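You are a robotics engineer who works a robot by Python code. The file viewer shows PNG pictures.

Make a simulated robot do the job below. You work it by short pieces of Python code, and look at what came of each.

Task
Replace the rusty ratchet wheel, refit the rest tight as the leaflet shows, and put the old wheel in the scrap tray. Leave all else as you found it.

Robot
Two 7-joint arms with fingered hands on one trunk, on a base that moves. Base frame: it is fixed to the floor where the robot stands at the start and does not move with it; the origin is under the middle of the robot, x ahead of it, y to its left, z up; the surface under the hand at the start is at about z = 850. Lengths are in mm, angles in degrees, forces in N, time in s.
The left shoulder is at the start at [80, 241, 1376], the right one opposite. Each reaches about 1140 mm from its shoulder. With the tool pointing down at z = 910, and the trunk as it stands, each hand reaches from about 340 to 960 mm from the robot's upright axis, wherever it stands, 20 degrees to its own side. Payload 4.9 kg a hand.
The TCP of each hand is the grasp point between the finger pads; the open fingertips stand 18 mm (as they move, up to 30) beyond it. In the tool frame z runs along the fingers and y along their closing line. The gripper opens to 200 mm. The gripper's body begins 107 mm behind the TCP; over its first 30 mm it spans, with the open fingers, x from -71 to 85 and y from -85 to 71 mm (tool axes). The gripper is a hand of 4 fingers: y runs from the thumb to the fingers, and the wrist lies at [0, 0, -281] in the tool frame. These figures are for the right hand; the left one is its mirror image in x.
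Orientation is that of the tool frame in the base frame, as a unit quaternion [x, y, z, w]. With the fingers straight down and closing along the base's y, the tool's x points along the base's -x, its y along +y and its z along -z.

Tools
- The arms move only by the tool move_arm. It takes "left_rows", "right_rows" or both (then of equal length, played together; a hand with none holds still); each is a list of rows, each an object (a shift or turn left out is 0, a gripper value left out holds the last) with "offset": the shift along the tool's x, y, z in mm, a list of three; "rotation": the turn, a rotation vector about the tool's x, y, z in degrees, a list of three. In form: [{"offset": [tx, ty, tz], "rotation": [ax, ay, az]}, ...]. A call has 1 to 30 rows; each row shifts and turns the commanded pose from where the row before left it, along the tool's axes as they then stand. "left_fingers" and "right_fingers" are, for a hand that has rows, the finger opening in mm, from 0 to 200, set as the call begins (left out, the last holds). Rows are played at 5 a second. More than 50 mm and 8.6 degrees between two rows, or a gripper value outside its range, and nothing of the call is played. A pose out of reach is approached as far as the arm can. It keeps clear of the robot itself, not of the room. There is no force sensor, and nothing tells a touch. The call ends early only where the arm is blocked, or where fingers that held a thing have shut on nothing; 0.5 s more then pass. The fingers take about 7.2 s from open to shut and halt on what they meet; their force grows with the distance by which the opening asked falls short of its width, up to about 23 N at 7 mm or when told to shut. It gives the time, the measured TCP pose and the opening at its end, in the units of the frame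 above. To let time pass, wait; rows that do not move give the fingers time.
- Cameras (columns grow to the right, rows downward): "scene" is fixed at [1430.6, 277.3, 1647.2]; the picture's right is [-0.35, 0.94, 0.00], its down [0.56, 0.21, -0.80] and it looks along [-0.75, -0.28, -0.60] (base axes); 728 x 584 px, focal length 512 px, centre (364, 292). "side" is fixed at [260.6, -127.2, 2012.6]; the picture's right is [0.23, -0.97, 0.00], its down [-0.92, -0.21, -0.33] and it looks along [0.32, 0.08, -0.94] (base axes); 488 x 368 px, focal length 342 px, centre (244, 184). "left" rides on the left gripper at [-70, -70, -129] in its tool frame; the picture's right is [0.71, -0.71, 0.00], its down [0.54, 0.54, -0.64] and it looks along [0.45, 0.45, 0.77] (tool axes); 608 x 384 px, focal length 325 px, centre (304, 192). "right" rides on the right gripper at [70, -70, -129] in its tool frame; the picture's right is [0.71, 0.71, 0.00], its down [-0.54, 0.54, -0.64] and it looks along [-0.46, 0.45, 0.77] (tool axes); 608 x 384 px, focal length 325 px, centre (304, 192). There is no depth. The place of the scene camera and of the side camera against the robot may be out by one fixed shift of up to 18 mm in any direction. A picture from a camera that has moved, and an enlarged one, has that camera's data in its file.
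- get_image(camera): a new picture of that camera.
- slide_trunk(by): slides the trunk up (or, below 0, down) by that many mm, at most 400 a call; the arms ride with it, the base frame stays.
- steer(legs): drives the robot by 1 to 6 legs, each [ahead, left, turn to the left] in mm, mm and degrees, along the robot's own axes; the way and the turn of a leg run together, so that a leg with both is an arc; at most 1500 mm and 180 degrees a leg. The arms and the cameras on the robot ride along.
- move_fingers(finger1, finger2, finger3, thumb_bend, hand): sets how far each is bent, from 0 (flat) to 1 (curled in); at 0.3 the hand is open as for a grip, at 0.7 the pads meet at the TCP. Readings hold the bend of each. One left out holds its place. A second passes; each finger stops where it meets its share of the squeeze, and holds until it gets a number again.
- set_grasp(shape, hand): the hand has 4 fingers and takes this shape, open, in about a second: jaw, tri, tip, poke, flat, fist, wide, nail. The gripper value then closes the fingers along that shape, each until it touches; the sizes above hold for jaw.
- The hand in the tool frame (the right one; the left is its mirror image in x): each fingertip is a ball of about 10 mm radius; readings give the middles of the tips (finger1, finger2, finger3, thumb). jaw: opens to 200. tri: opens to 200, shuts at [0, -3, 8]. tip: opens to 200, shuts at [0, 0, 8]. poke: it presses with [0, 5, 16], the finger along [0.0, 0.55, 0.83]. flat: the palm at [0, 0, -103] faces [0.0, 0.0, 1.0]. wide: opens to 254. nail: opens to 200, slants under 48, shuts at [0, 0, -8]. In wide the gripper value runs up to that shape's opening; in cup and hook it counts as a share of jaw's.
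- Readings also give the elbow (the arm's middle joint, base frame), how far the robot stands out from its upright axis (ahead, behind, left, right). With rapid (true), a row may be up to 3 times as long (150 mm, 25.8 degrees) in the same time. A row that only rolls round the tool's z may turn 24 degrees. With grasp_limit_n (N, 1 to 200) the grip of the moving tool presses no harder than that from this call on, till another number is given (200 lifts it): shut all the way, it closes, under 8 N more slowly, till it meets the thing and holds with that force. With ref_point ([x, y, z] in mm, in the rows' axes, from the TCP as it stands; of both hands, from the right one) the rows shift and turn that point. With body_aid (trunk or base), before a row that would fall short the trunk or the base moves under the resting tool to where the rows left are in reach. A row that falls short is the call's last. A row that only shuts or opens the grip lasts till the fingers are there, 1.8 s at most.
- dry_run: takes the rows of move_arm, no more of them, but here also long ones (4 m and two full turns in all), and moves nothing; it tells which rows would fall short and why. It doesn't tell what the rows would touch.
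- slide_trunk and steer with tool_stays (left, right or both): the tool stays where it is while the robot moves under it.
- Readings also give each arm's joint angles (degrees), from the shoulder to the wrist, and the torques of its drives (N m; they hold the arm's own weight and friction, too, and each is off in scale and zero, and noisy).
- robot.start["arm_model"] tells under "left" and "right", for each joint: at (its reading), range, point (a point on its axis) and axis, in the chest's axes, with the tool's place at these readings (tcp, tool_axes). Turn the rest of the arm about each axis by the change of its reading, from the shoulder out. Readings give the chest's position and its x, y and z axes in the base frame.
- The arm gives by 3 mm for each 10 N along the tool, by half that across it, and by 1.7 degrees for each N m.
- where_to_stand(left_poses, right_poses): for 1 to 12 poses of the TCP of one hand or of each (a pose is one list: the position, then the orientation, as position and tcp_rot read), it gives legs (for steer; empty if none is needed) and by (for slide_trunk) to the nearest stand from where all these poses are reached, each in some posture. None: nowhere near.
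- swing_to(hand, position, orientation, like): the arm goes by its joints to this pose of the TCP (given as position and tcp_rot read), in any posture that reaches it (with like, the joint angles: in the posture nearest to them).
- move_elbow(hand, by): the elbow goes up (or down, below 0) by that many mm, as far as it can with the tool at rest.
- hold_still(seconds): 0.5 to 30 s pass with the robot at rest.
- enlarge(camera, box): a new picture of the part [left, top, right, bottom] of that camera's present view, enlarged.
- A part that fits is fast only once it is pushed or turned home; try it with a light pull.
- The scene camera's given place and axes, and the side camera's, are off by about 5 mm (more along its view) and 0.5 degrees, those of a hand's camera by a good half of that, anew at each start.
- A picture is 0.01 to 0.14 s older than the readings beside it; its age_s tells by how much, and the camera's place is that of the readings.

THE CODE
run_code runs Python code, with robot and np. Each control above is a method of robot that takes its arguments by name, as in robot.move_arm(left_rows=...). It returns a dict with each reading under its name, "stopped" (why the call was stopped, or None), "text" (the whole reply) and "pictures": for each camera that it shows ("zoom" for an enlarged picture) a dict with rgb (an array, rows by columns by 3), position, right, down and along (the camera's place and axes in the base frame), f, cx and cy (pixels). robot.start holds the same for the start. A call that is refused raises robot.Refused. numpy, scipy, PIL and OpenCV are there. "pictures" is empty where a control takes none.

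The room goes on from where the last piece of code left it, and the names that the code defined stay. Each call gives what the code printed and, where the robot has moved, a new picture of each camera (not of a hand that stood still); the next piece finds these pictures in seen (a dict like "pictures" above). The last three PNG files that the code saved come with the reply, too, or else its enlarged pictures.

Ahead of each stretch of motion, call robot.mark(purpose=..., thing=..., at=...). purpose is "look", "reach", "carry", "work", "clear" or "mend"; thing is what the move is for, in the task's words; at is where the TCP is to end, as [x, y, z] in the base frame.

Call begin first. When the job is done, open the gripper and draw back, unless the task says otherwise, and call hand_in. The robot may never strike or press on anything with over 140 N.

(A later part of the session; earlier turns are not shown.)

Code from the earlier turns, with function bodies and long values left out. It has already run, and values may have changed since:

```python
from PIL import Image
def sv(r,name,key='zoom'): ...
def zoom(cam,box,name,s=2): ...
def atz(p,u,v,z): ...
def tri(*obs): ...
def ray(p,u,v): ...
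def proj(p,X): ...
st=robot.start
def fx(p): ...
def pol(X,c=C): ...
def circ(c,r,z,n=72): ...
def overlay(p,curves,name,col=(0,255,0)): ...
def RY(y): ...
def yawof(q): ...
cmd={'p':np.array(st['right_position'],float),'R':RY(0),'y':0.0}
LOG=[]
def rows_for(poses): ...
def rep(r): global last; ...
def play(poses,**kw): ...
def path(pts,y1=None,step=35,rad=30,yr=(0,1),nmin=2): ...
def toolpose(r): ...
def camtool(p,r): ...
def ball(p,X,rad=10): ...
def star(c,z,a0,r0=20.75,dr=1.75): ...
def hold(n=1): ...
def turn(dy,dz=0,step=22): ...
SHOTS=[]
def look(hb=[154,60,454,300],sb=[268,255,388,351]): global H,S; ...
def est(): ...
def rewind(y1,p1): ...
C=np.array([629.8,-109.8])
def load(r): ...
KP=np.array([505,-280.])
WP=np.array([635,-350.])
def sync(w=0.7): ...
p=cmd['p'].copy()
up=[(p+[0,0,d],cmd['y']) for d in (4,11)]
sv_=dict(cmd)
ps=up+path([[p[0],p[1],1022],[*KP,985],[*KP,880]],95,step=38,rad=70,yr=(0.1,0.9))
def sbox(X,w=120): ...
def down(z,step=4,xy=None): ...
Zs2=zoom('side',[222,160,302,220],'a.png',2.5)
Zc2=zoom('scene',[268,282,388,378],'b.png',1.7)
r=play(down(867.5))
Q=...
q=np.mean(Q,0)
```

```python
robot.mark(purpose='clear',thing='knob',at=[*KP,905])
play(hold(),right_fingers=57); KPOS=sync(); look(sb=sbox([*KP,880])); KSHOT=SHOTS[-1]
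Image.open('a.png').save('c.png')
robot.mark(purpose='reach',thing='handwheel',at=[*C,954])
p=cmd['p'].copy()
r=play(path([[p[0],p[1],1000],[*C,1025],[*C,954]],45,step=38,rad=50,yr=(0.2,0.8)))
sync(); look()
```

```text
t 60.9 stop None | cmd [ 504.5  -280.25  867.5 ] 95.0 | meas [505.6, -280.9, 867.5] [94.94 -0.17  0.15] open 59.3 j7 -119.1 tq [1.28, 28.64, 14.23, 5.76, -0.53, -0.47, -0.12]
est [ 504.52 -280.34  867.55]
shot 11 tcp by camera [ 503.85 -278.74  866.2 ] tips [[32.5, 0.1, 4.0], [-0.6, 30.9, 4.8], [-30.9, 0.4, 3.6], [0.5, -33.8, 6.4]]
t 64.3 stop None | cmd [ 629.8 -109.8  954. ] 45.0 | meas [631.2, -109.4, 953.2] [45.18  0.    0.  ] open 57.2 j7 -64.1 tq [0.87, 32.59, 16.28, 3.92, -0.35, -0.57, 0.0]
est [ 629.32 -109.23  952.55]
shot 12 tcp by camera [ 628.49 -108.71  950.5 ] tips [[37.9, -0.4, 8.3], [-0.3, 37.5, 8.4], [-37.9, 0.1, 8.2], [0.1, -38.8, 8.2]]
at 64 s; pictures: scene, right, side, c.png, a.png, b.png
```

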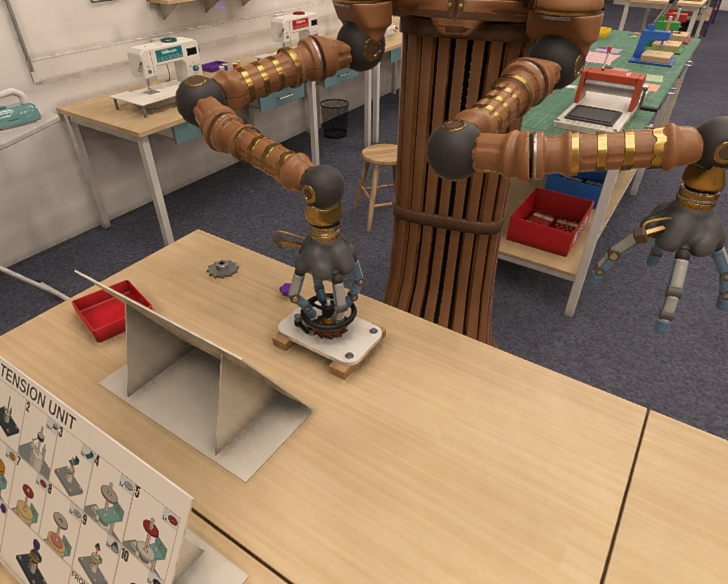

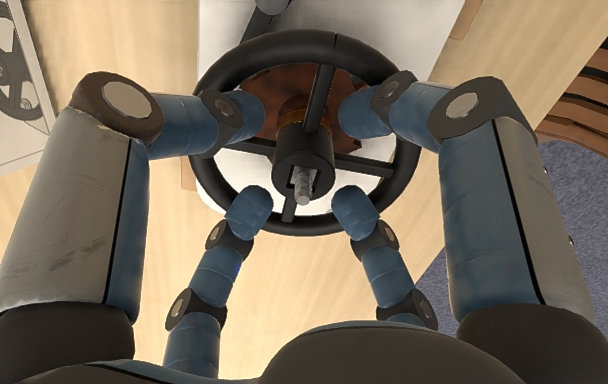

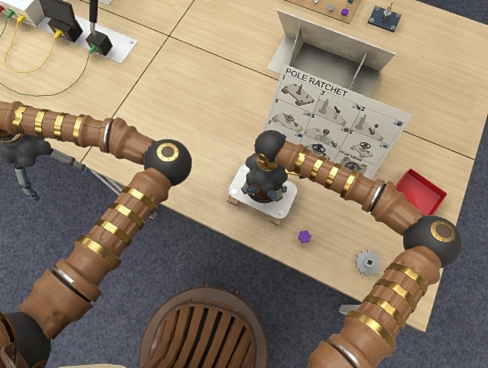

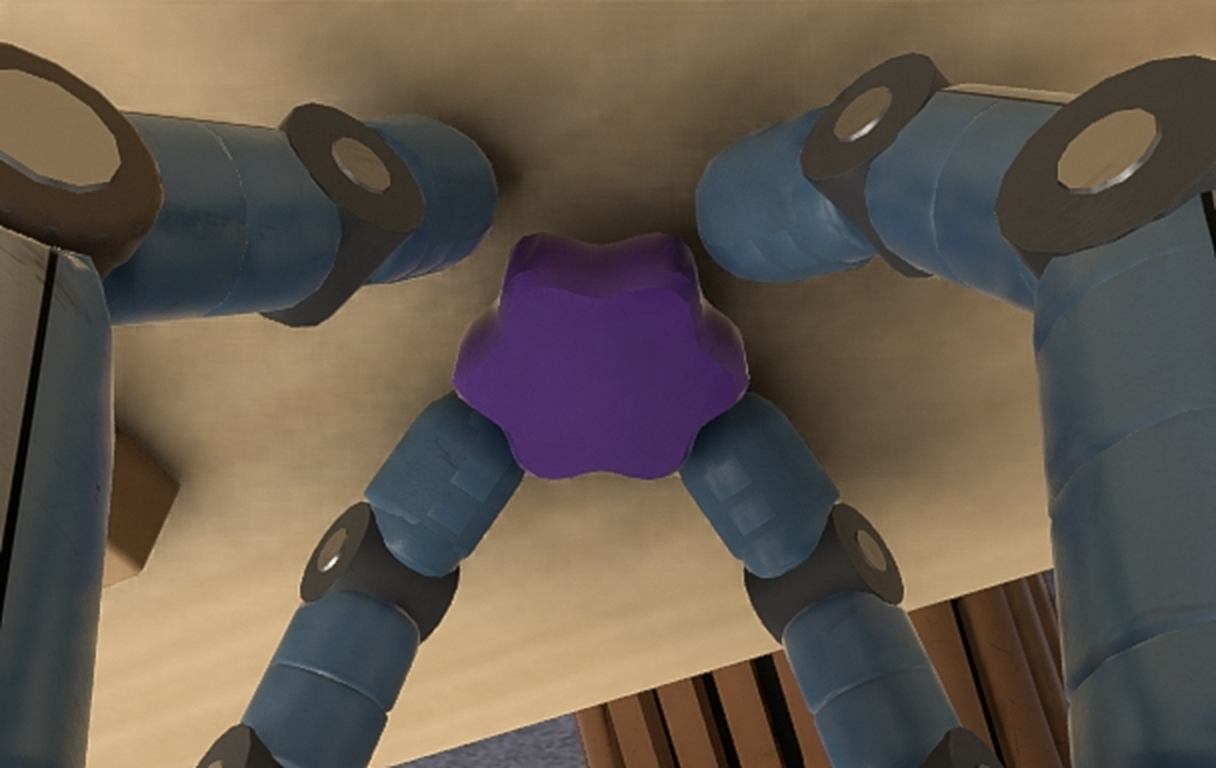

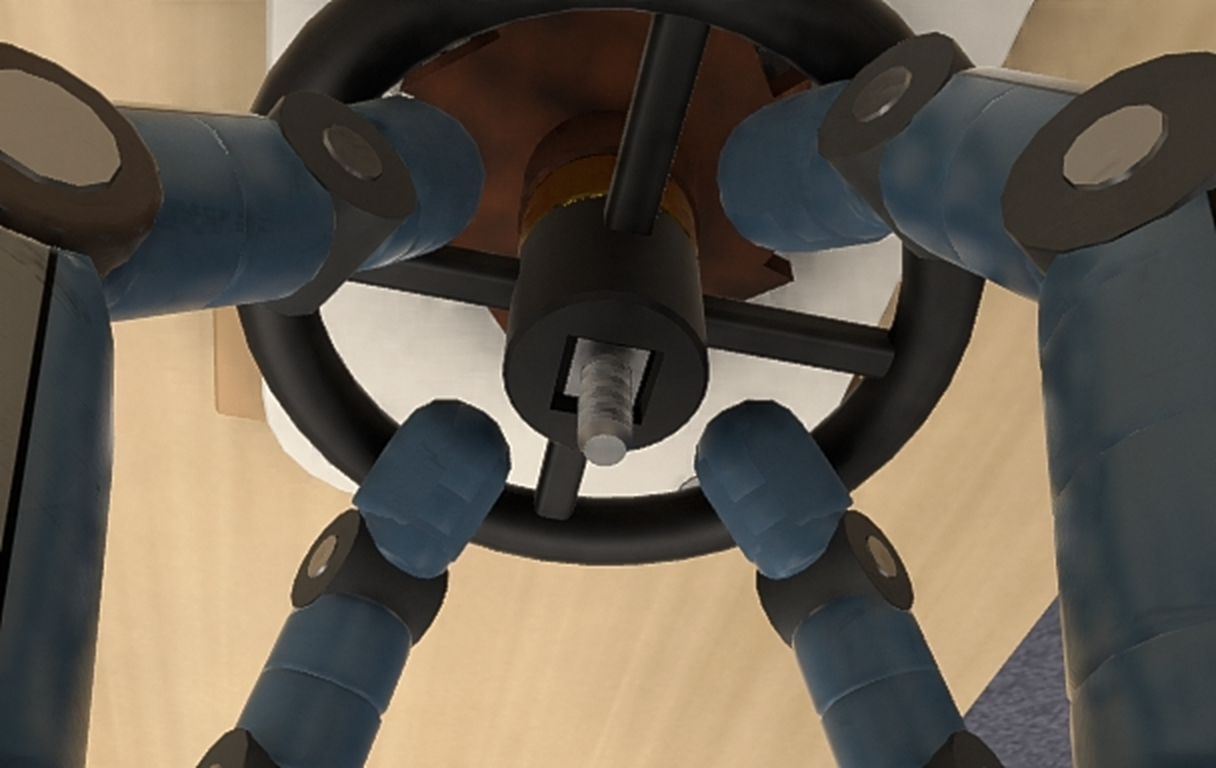

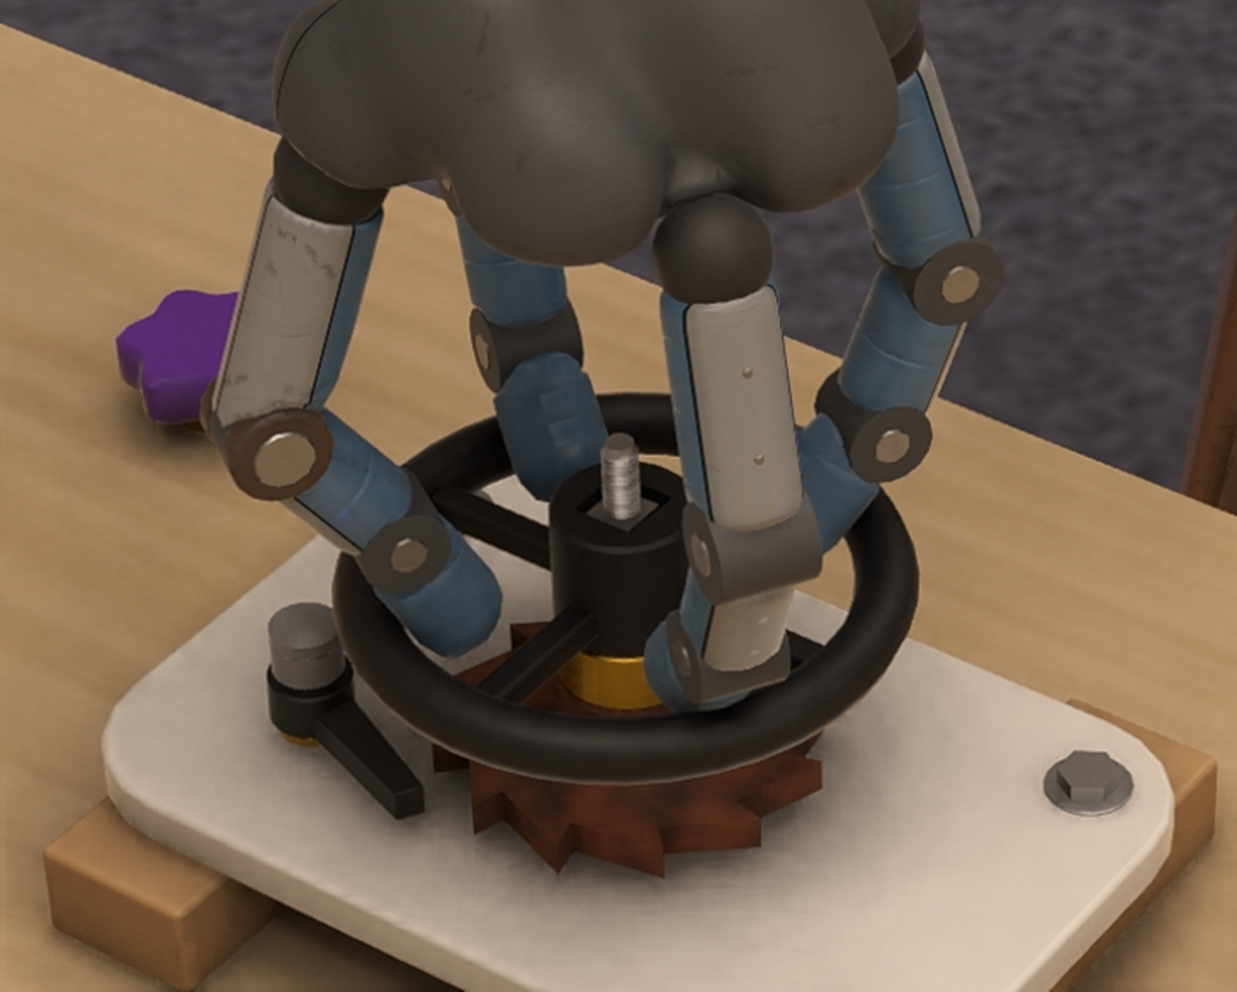

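```python
for c,y,q in LOG:
    if q['right_opening']>50: print(q['clock'],q['right_opening'],q['right_fingertips'])
Image.fromarray(KSHOT['S']['rgb']).resize((1237,992),Image.LANCZOS).save('c.png')
r=play(hold(),right_fingers=15); WG=est(); print(WG); look(); WSHOT=SHOTS[-1]
```

```text
5.1 70.0 [[44.9, -0.3, 8.6], [-0.4, 44.8, 7.4], [-46.2, -0.2, 8.1], [0.1, -44.3, 7.4]]
6.3 70.0 [[44.9, -0.3, 8.6], [-0.4, 44.8, 7.4], [-46.2, -0.2, 8.1], [0.1, -44.3, 7.4]]
14.9 58.7 [[39.5, -0.3, 7.6], [0.1, 38.9, 7.9], [-38.7, 0.6, 8.5], [1.3, -38.4, 8.3]]
18.5 58.8 [[39.5, -0.3, 7.6], [0.1, 38.9, 7.9], [-38.7, 0.6, 8.5], [1.3, -38.4, 8.3]]
24.7 55.9 [[37.7, -0.2, 8.2], [0.1, 36.9, 8.0], [-37.9, -0.4, 7.8], [0.1, -37.1, 7.4]]
28.4 56.1 [[36.2, -0.7, 8.4], [0.1, 36.9, 8.0], [-37.9, -0.4, 7.8], [0.1, -37.1, 7.4]]
35.7 55.5 [[36.7, -0.5, 7.8], [0.3, 36.4, 7.7], [-36.8, 0.1, 8.2], [-0.2, -36.9, 8.1]]
39.3 55.5 [[36.7, -0.5, 7.8], [0.3, 36.4, 7.7], [-36.8, 0.1, 8.2], [-0.2, -36.9, 8.1]]
45.4 54.6 [[36.2, -0.1, 8.4], [-0.2, 36.3, 8.1], [-36.0, -0.1, 7.8], [0.0, -36.1, 8.2]]
49.1 55.2 [[36.2, -0.1, 8.4], [-0.2, 36.3, 8.1], [-36.0, -0.1, 7.8], [0.0, -36.1, 8.2]]
60.9 59.3 [[32.5, 0.1, 4.0], [-0.6, 30.9, 4.8], [-30.9, 0.4, 3.6], [0.5, -33.8, 6.4]]
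64.3 57.2 [[37.9, -0.4, 8.3], [-0.3, 37.5, 8.4], [-37.9, 0.1, 8.2], [0.1, -38.8, 8.2]]
t 65.5 stop None | cmd [ 629.46 -109.4   952.99] 45.0 | meas [631.0, -109.2, 951.8] [45.18  0.    0.  ] open 29.4 j7 -64.0 tq [1.63, 33.38, 16.34, 3.76, -0.29, -0.27, 0.04]
[ 630.07 -108.93  952.05]
shot 13 tcp by camera [ 630.19 -108.31  950.9 ] tips [[23.6, 0.4, 7.3], [-0.2, 22.7, 7.3], [-22.4, 0.1, 7.0], [0.3, -22.4, 7.2]]
at 66 s; pictures: scene, right, side, c.png, a.png, b.png
```

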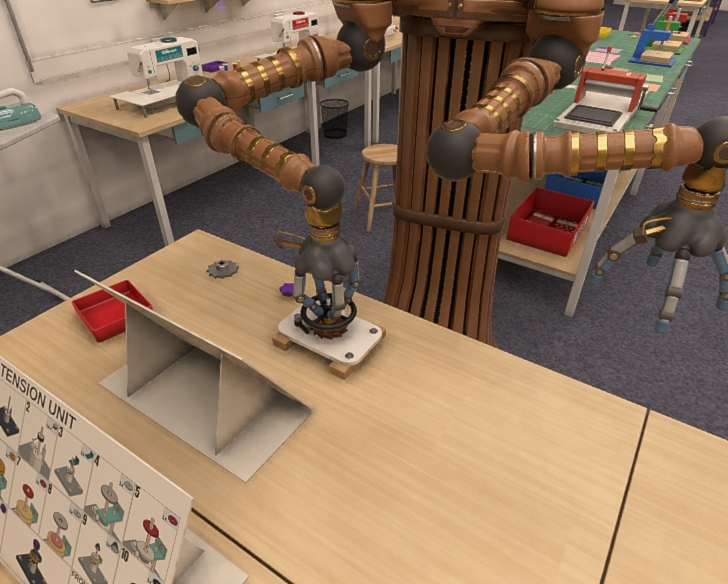

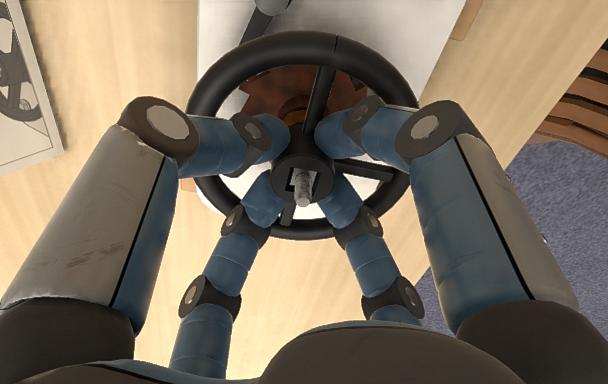

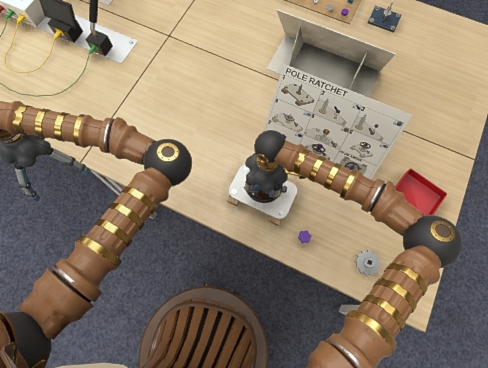

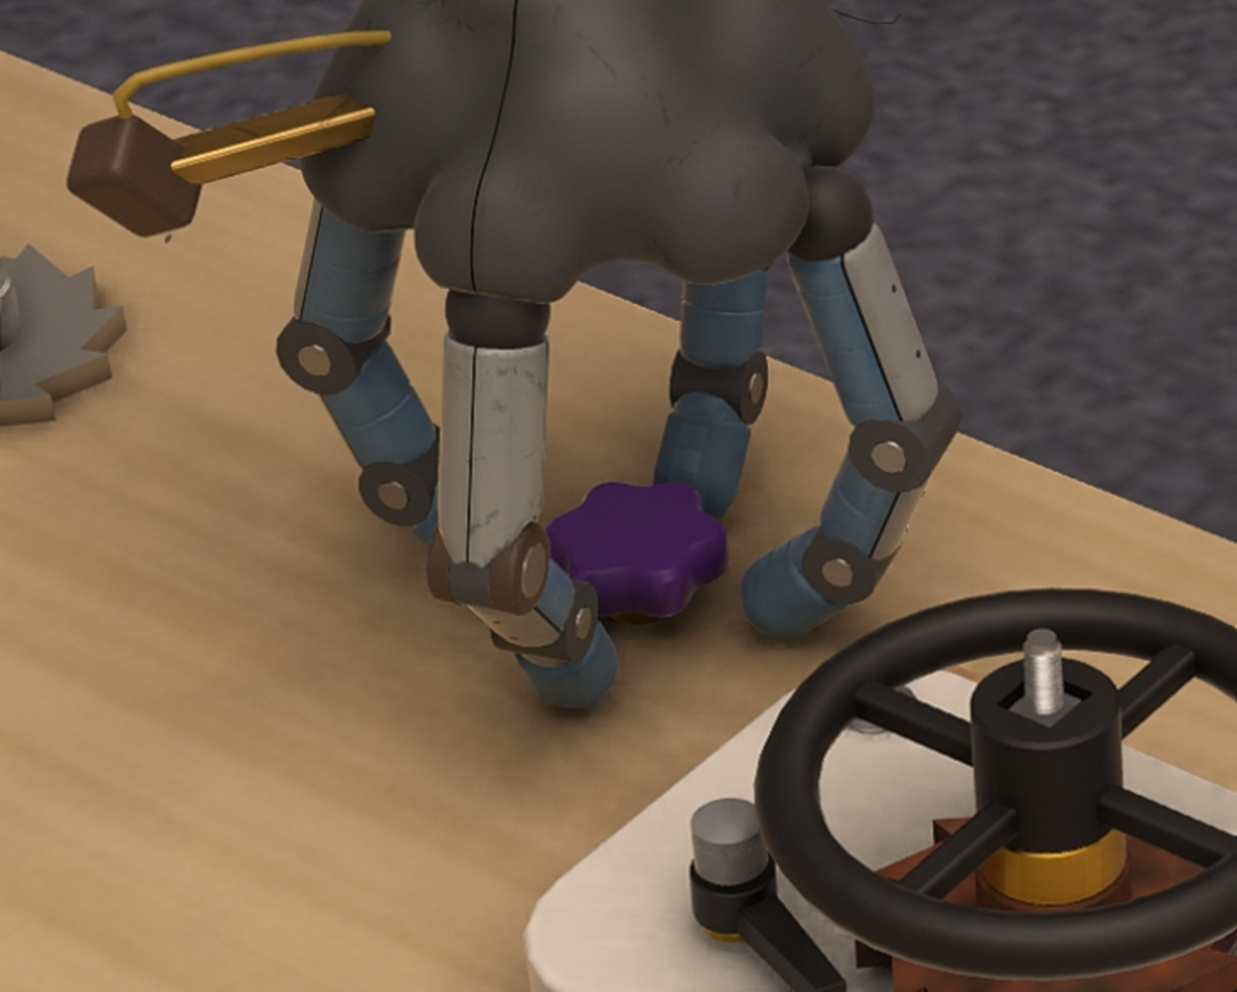

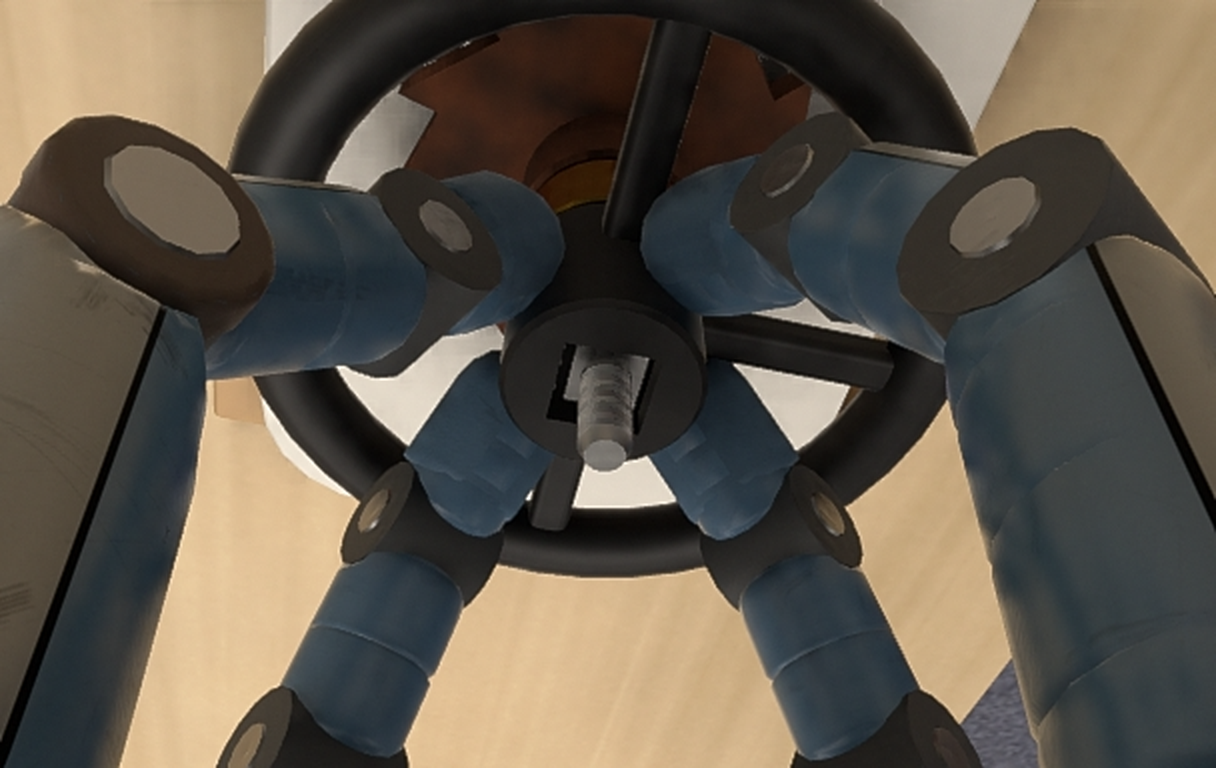

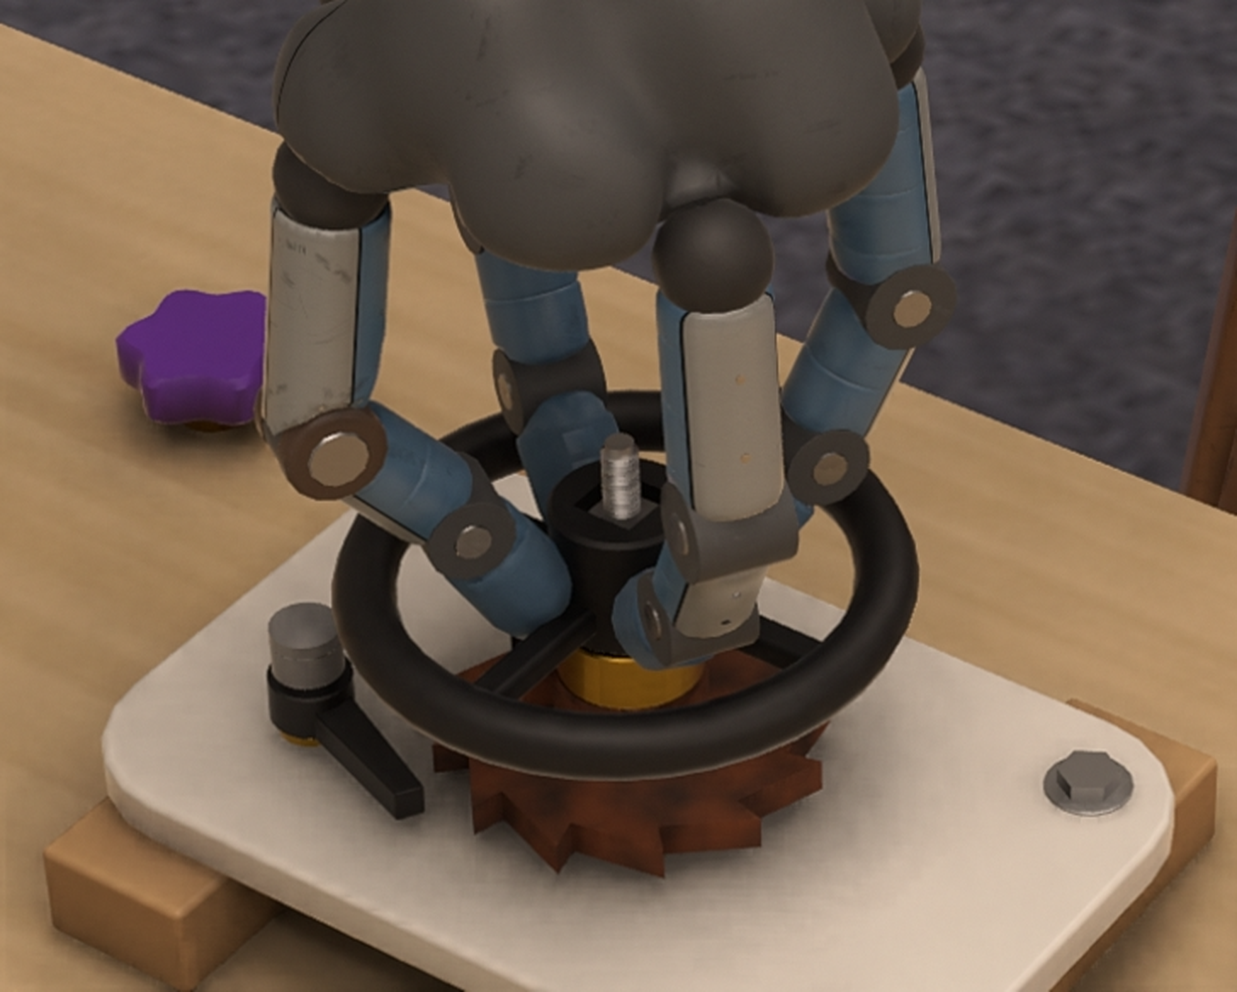

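```python
def chain(*fs):
    sv_=dict(cmd); out=[]
    for f in fs:
        ps=f(); out+=ps; cmd['p']=ps[-1][0].copy(); cmd['y']=ps[-1][1]
    cmd.update(sv_); return out
robot.mark(purpose='carry',thing='handwheel',at=[*WP,874])
p=cmd['p'].copy()
ps=chain(lambda:down(985,8),lambda:path([[p[0],p[1],1030],[*WP,1005],[*WP,882]],step=36,rad=45),lambda:down(874.5,4))
print(len(ps)); r=play(ps); print(load(r),est())
look(sb=sbox([*WP,880]))
```

```text
21
t 70.6 stop None | cmd [ 635.  -350.   874.5] 45.0 | meas [635.2, -348.2, 874.2] [44.77  0.3  -0.12] open 29.8 j7 -88.8 tq [1.25, 34.42, 16.37, 4.84, -0.4, -0.66, 0.02]
50.790000000000006 [ 634.58 -348.31  874.49]
shot 14 tcp by camera [ 635.01 -348.08  873.38] tips [[23.0, -0.8, 6.9], [-0.2, 22.7, 7.3], [-21.2, -0.8, 7.5], [0.3, -22.4, 7.2]]
at 71 s; pictures: scene, right, side, a.png, b.png
```

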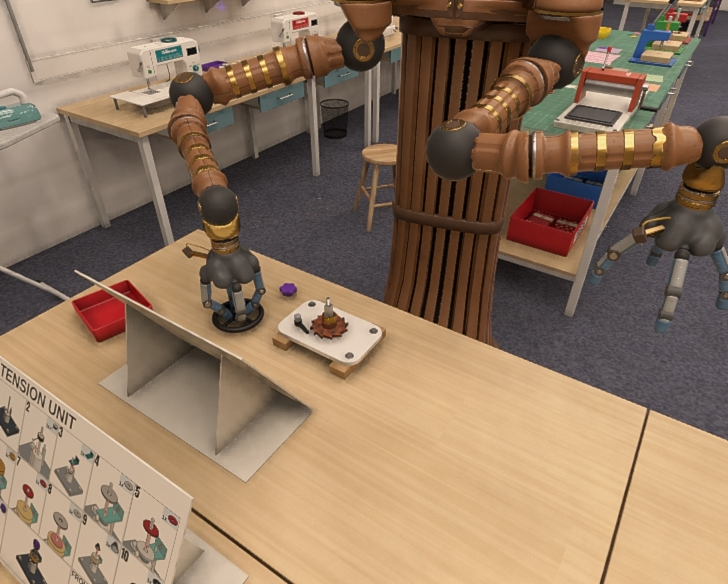

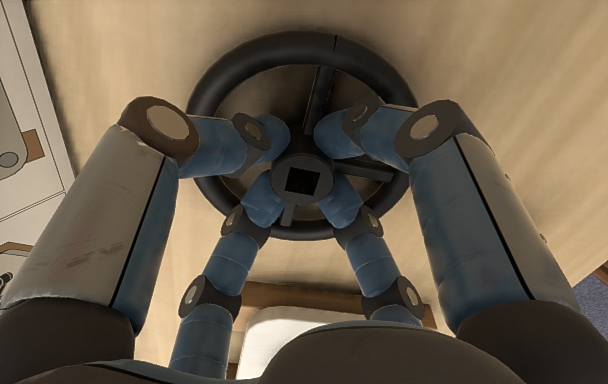

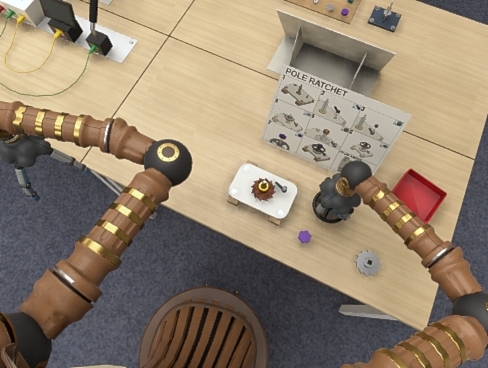

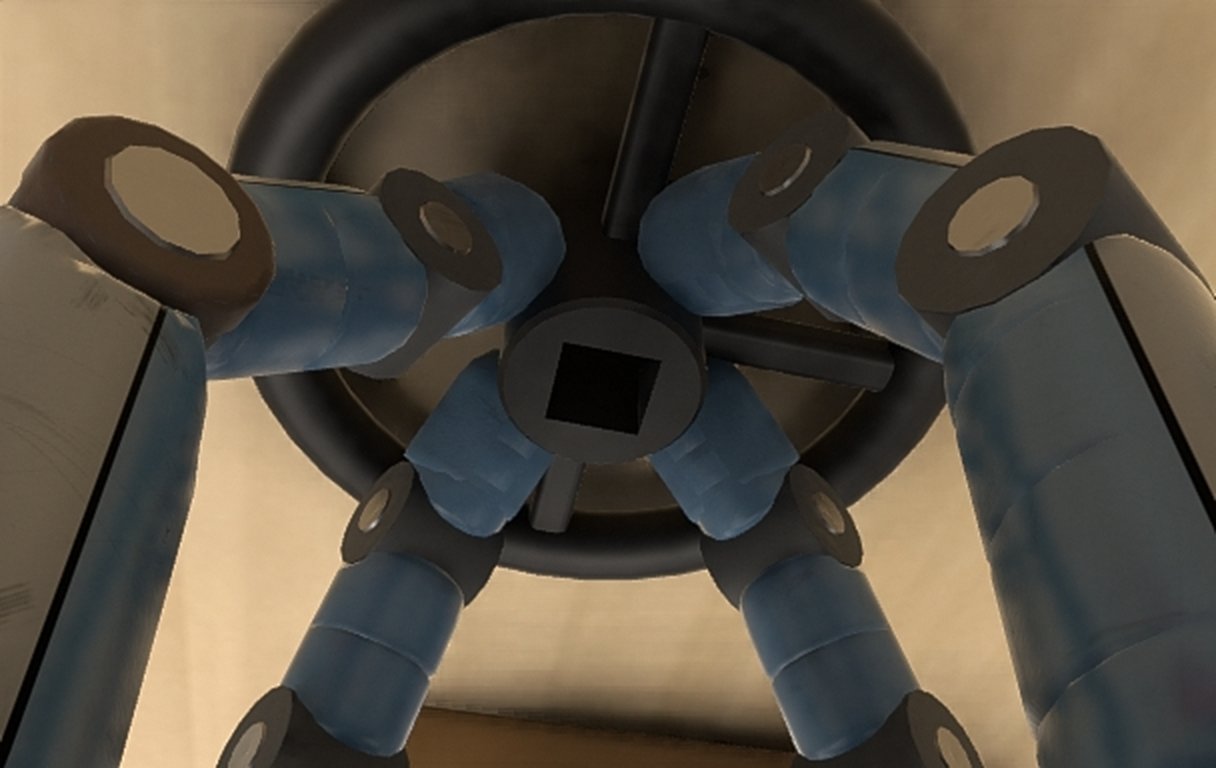

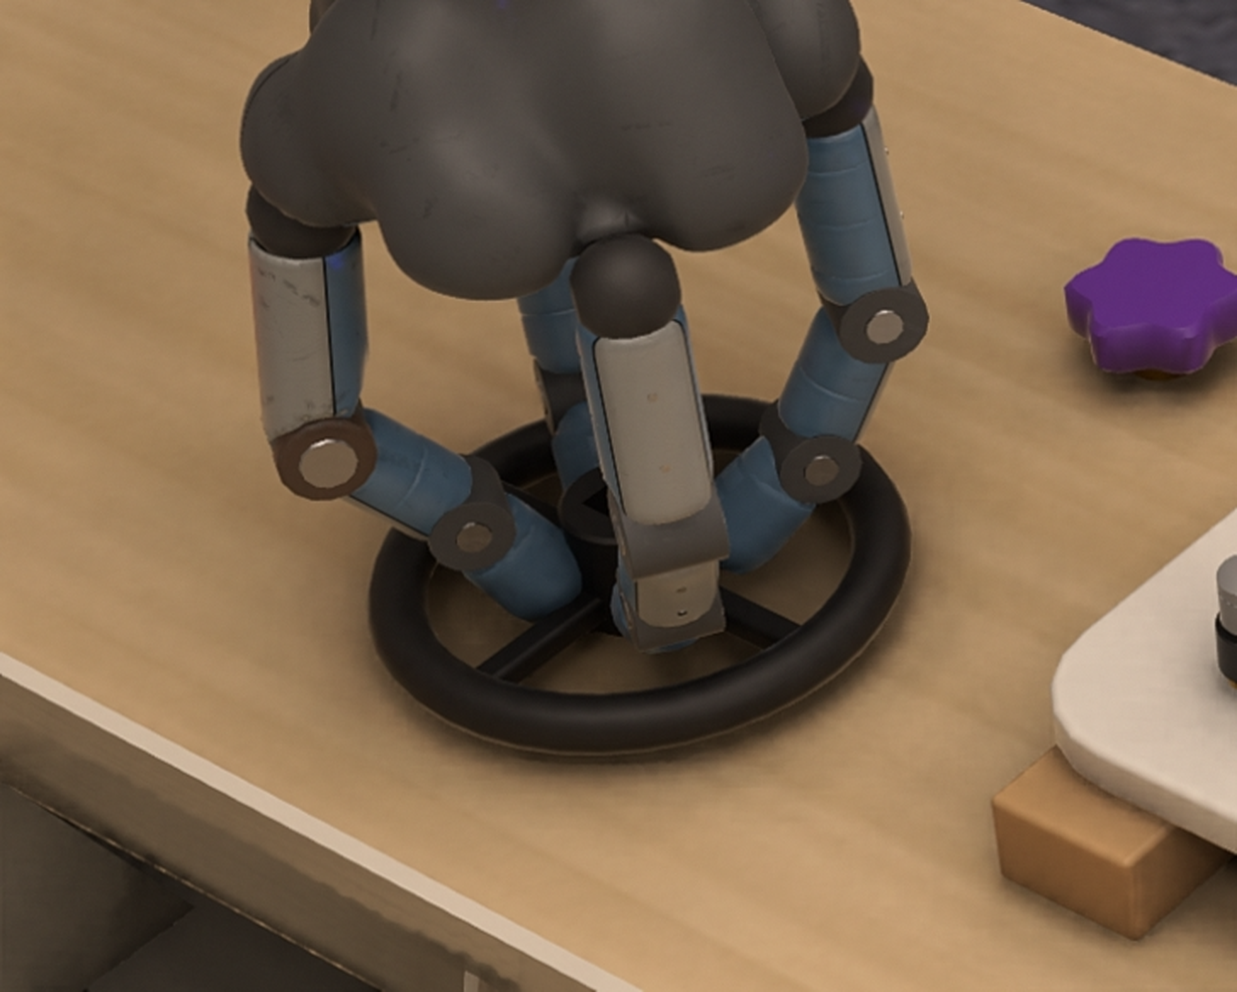

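```python
robot.mark(purpose='clear',thing='handwheel',at=[*WP,920])
play(hold(),right_fingers=50); WPOS=sync(); look(sb=sbox([*WP,880])); WSHOT2=SHOTS[-1]
Image.open('a.png').save('c.png')
Zs3=zoom('side',[222,160,302,220],'a.png',2.5)
Zc3=zoom('scene',[268,282,388,378],'b.png',1.7)
```

```text
t 71.8 stop None | cmd [ 635.  -350.   874.5] 45.0 | meas [635.3, -348.2, 874.7] [44.77  0.3  -0.12] open 50.7 j7 -88.8 tq [1.18, 33.62, 16.01, 4.04, -0.33, -0.65, -0.09]
est [ 634.68 -348.31  874.99]
shot 15 tcp by camera [ 635.11 -348.08  873.88] tips [[34.1, -1.3, 8.0], [-0.1, 34.2, 7.3], [-33.4, -0.4, 8.0], [0.0, -33.7, 7.9]]
at 72 s; pictures: scene, right, side, c.png, a.png, b.png
```

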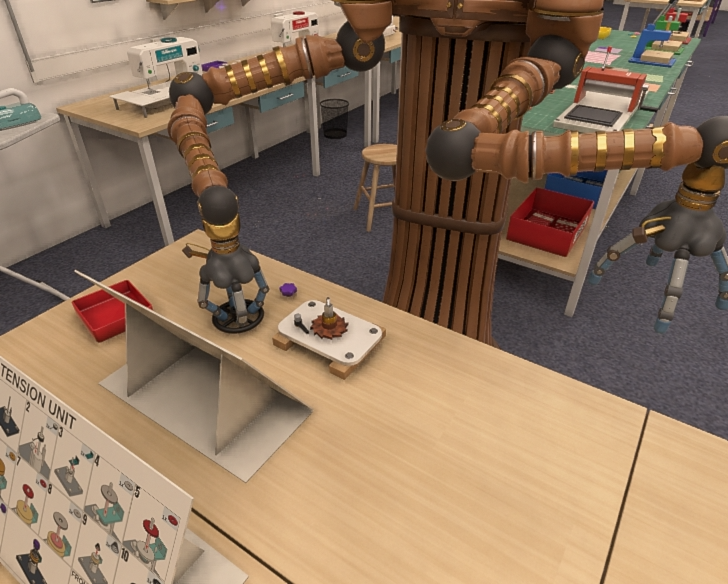

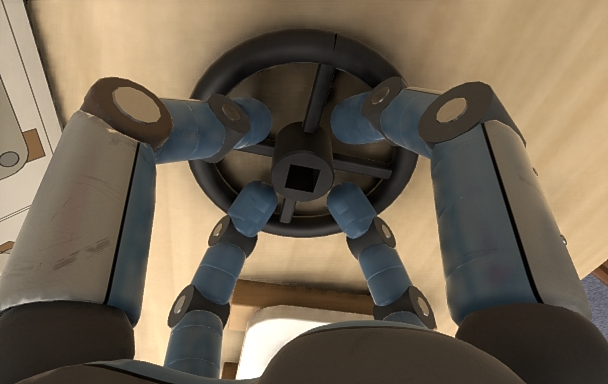

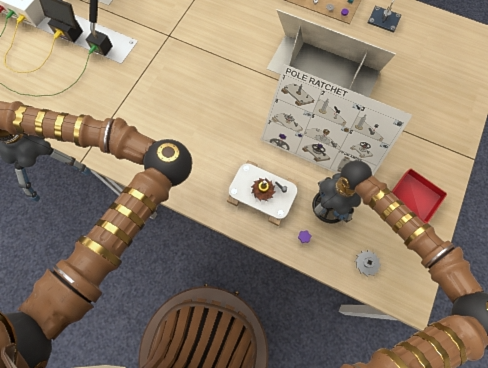

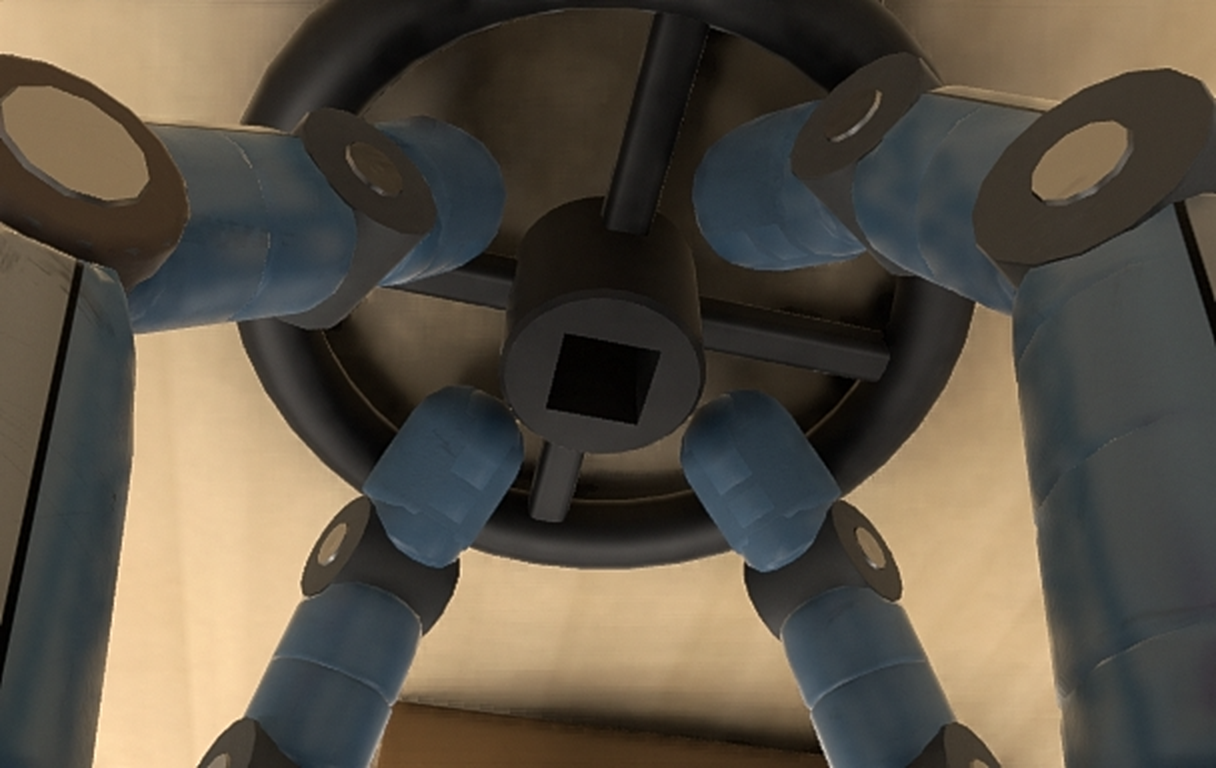

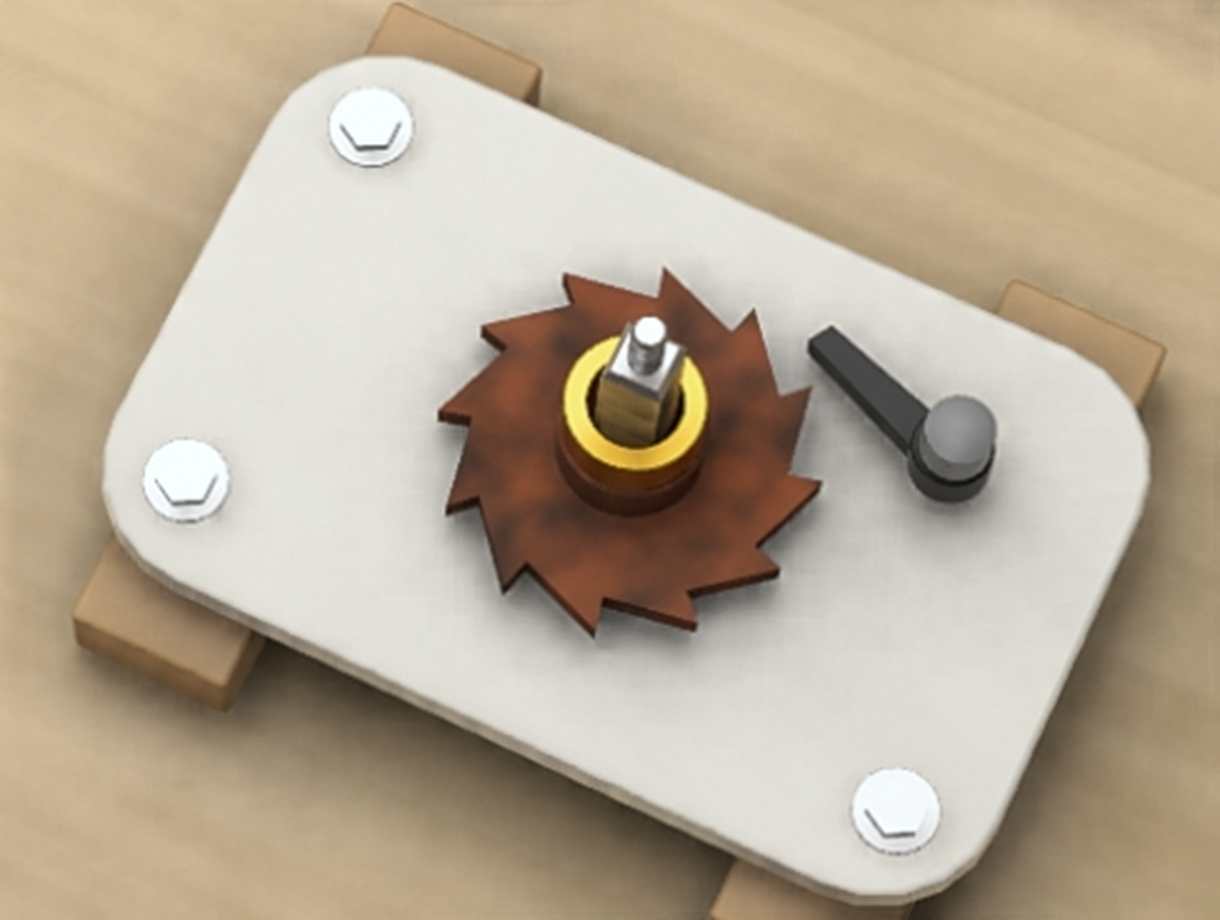

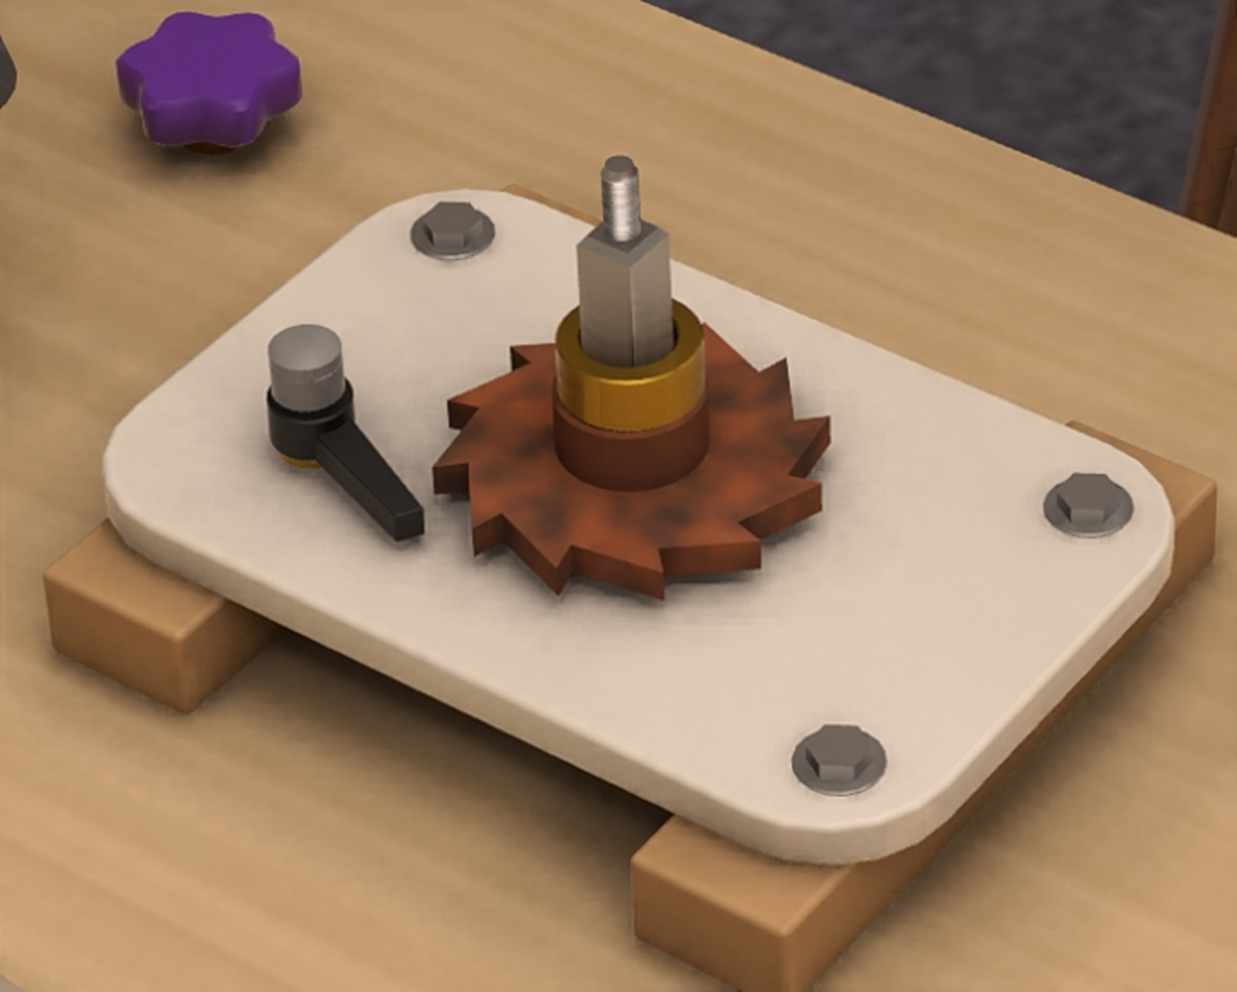

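```python
Cs=np.array([628.7,-110.1]); dirc=np.array([1422.1,272.5])-Cs; dirc/=np.linalg.norm(dirc)
def zat(p,v,rad,c=Cs):
    zs=np.arange(840,1010,0.1); X=np.c_[np.tile(c+dirc*rad,(len(zs),1)),zs]; return round(zs[np.argmin(abs(proj(fx(p),X)[:,1]-v))],1)
print('spacer top',zat(Zc3,378,15.7),'spacer bottom',zat(Zc3,430,16),'disc top',zat(Zc3,490,17),'shaft top',zat(Zc3,232,0),'stud top',zat(Zc3,163,0))
Q=[atz(fx(Zs3),u,v,895.5) for u,v in [(666,267),(754,308),(812,386),(821,481),(779,568),(697,623),(595,630),(503,586),(446,507),(439,411),(482,326),(565,273)]]; q=np.mean(Q,0); print(q,[pol(x,q[:2]) for x in Q])
print('pawl cap',pol(np.array([643.7,-182.0])))
robot.mark(purpose='reach',thing='spacer',at=[*C,930])
C=np.array([629.6,-109.4]); p=cmd['p'].copy()
r=play(chain(lambda:path([[p[0],p[1],1010],[*C,1025],[*C,930]],60,step=38,rad=45,yr=(0.2,0.8))))
sync(); look()
```

```text
spacer top 926.1 spacer bottom 912.0 disc top 896.1 shaft top 953.1 stud top 971.3
[ 629.1  -112.09  895.5 ] [(43.7, 1.2), (43.6, -28.0), (43.6, -57.9), (43.3, -87.9), (43.3, -118.2), (43.6, -148.1), (43.7, -178.2), (43.6, 151.8), (43.7, 122.2), (43.5, 92.1), (43.5, 62.1), (43.6, 31.7)]
pawl cap (72.2, -78.5)
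t 76.0 stop None | cmd [ 629.6 -109.4  930. ] 60.0 | meas [630.7, -109.5, 929.2] [60.    0.26  0.02] open 50.8 j7 -79.3 tq [0.5, 32.77, 16.43, 4.53, -0.31, -0.67, 0.04]
est [ 630.06 -109.69  929.46]
shot 16 tcp by camera [ 630.36 -109.26  928.31] tips [[34.1, -1.3, 8.0], [-0.1, 34.2, 7.3], [-33.4, -0.4, 8.0], [0.0, -33.7, 7.9]]
at 76 s; pictures: scene, right, side, a.png, b.png
```

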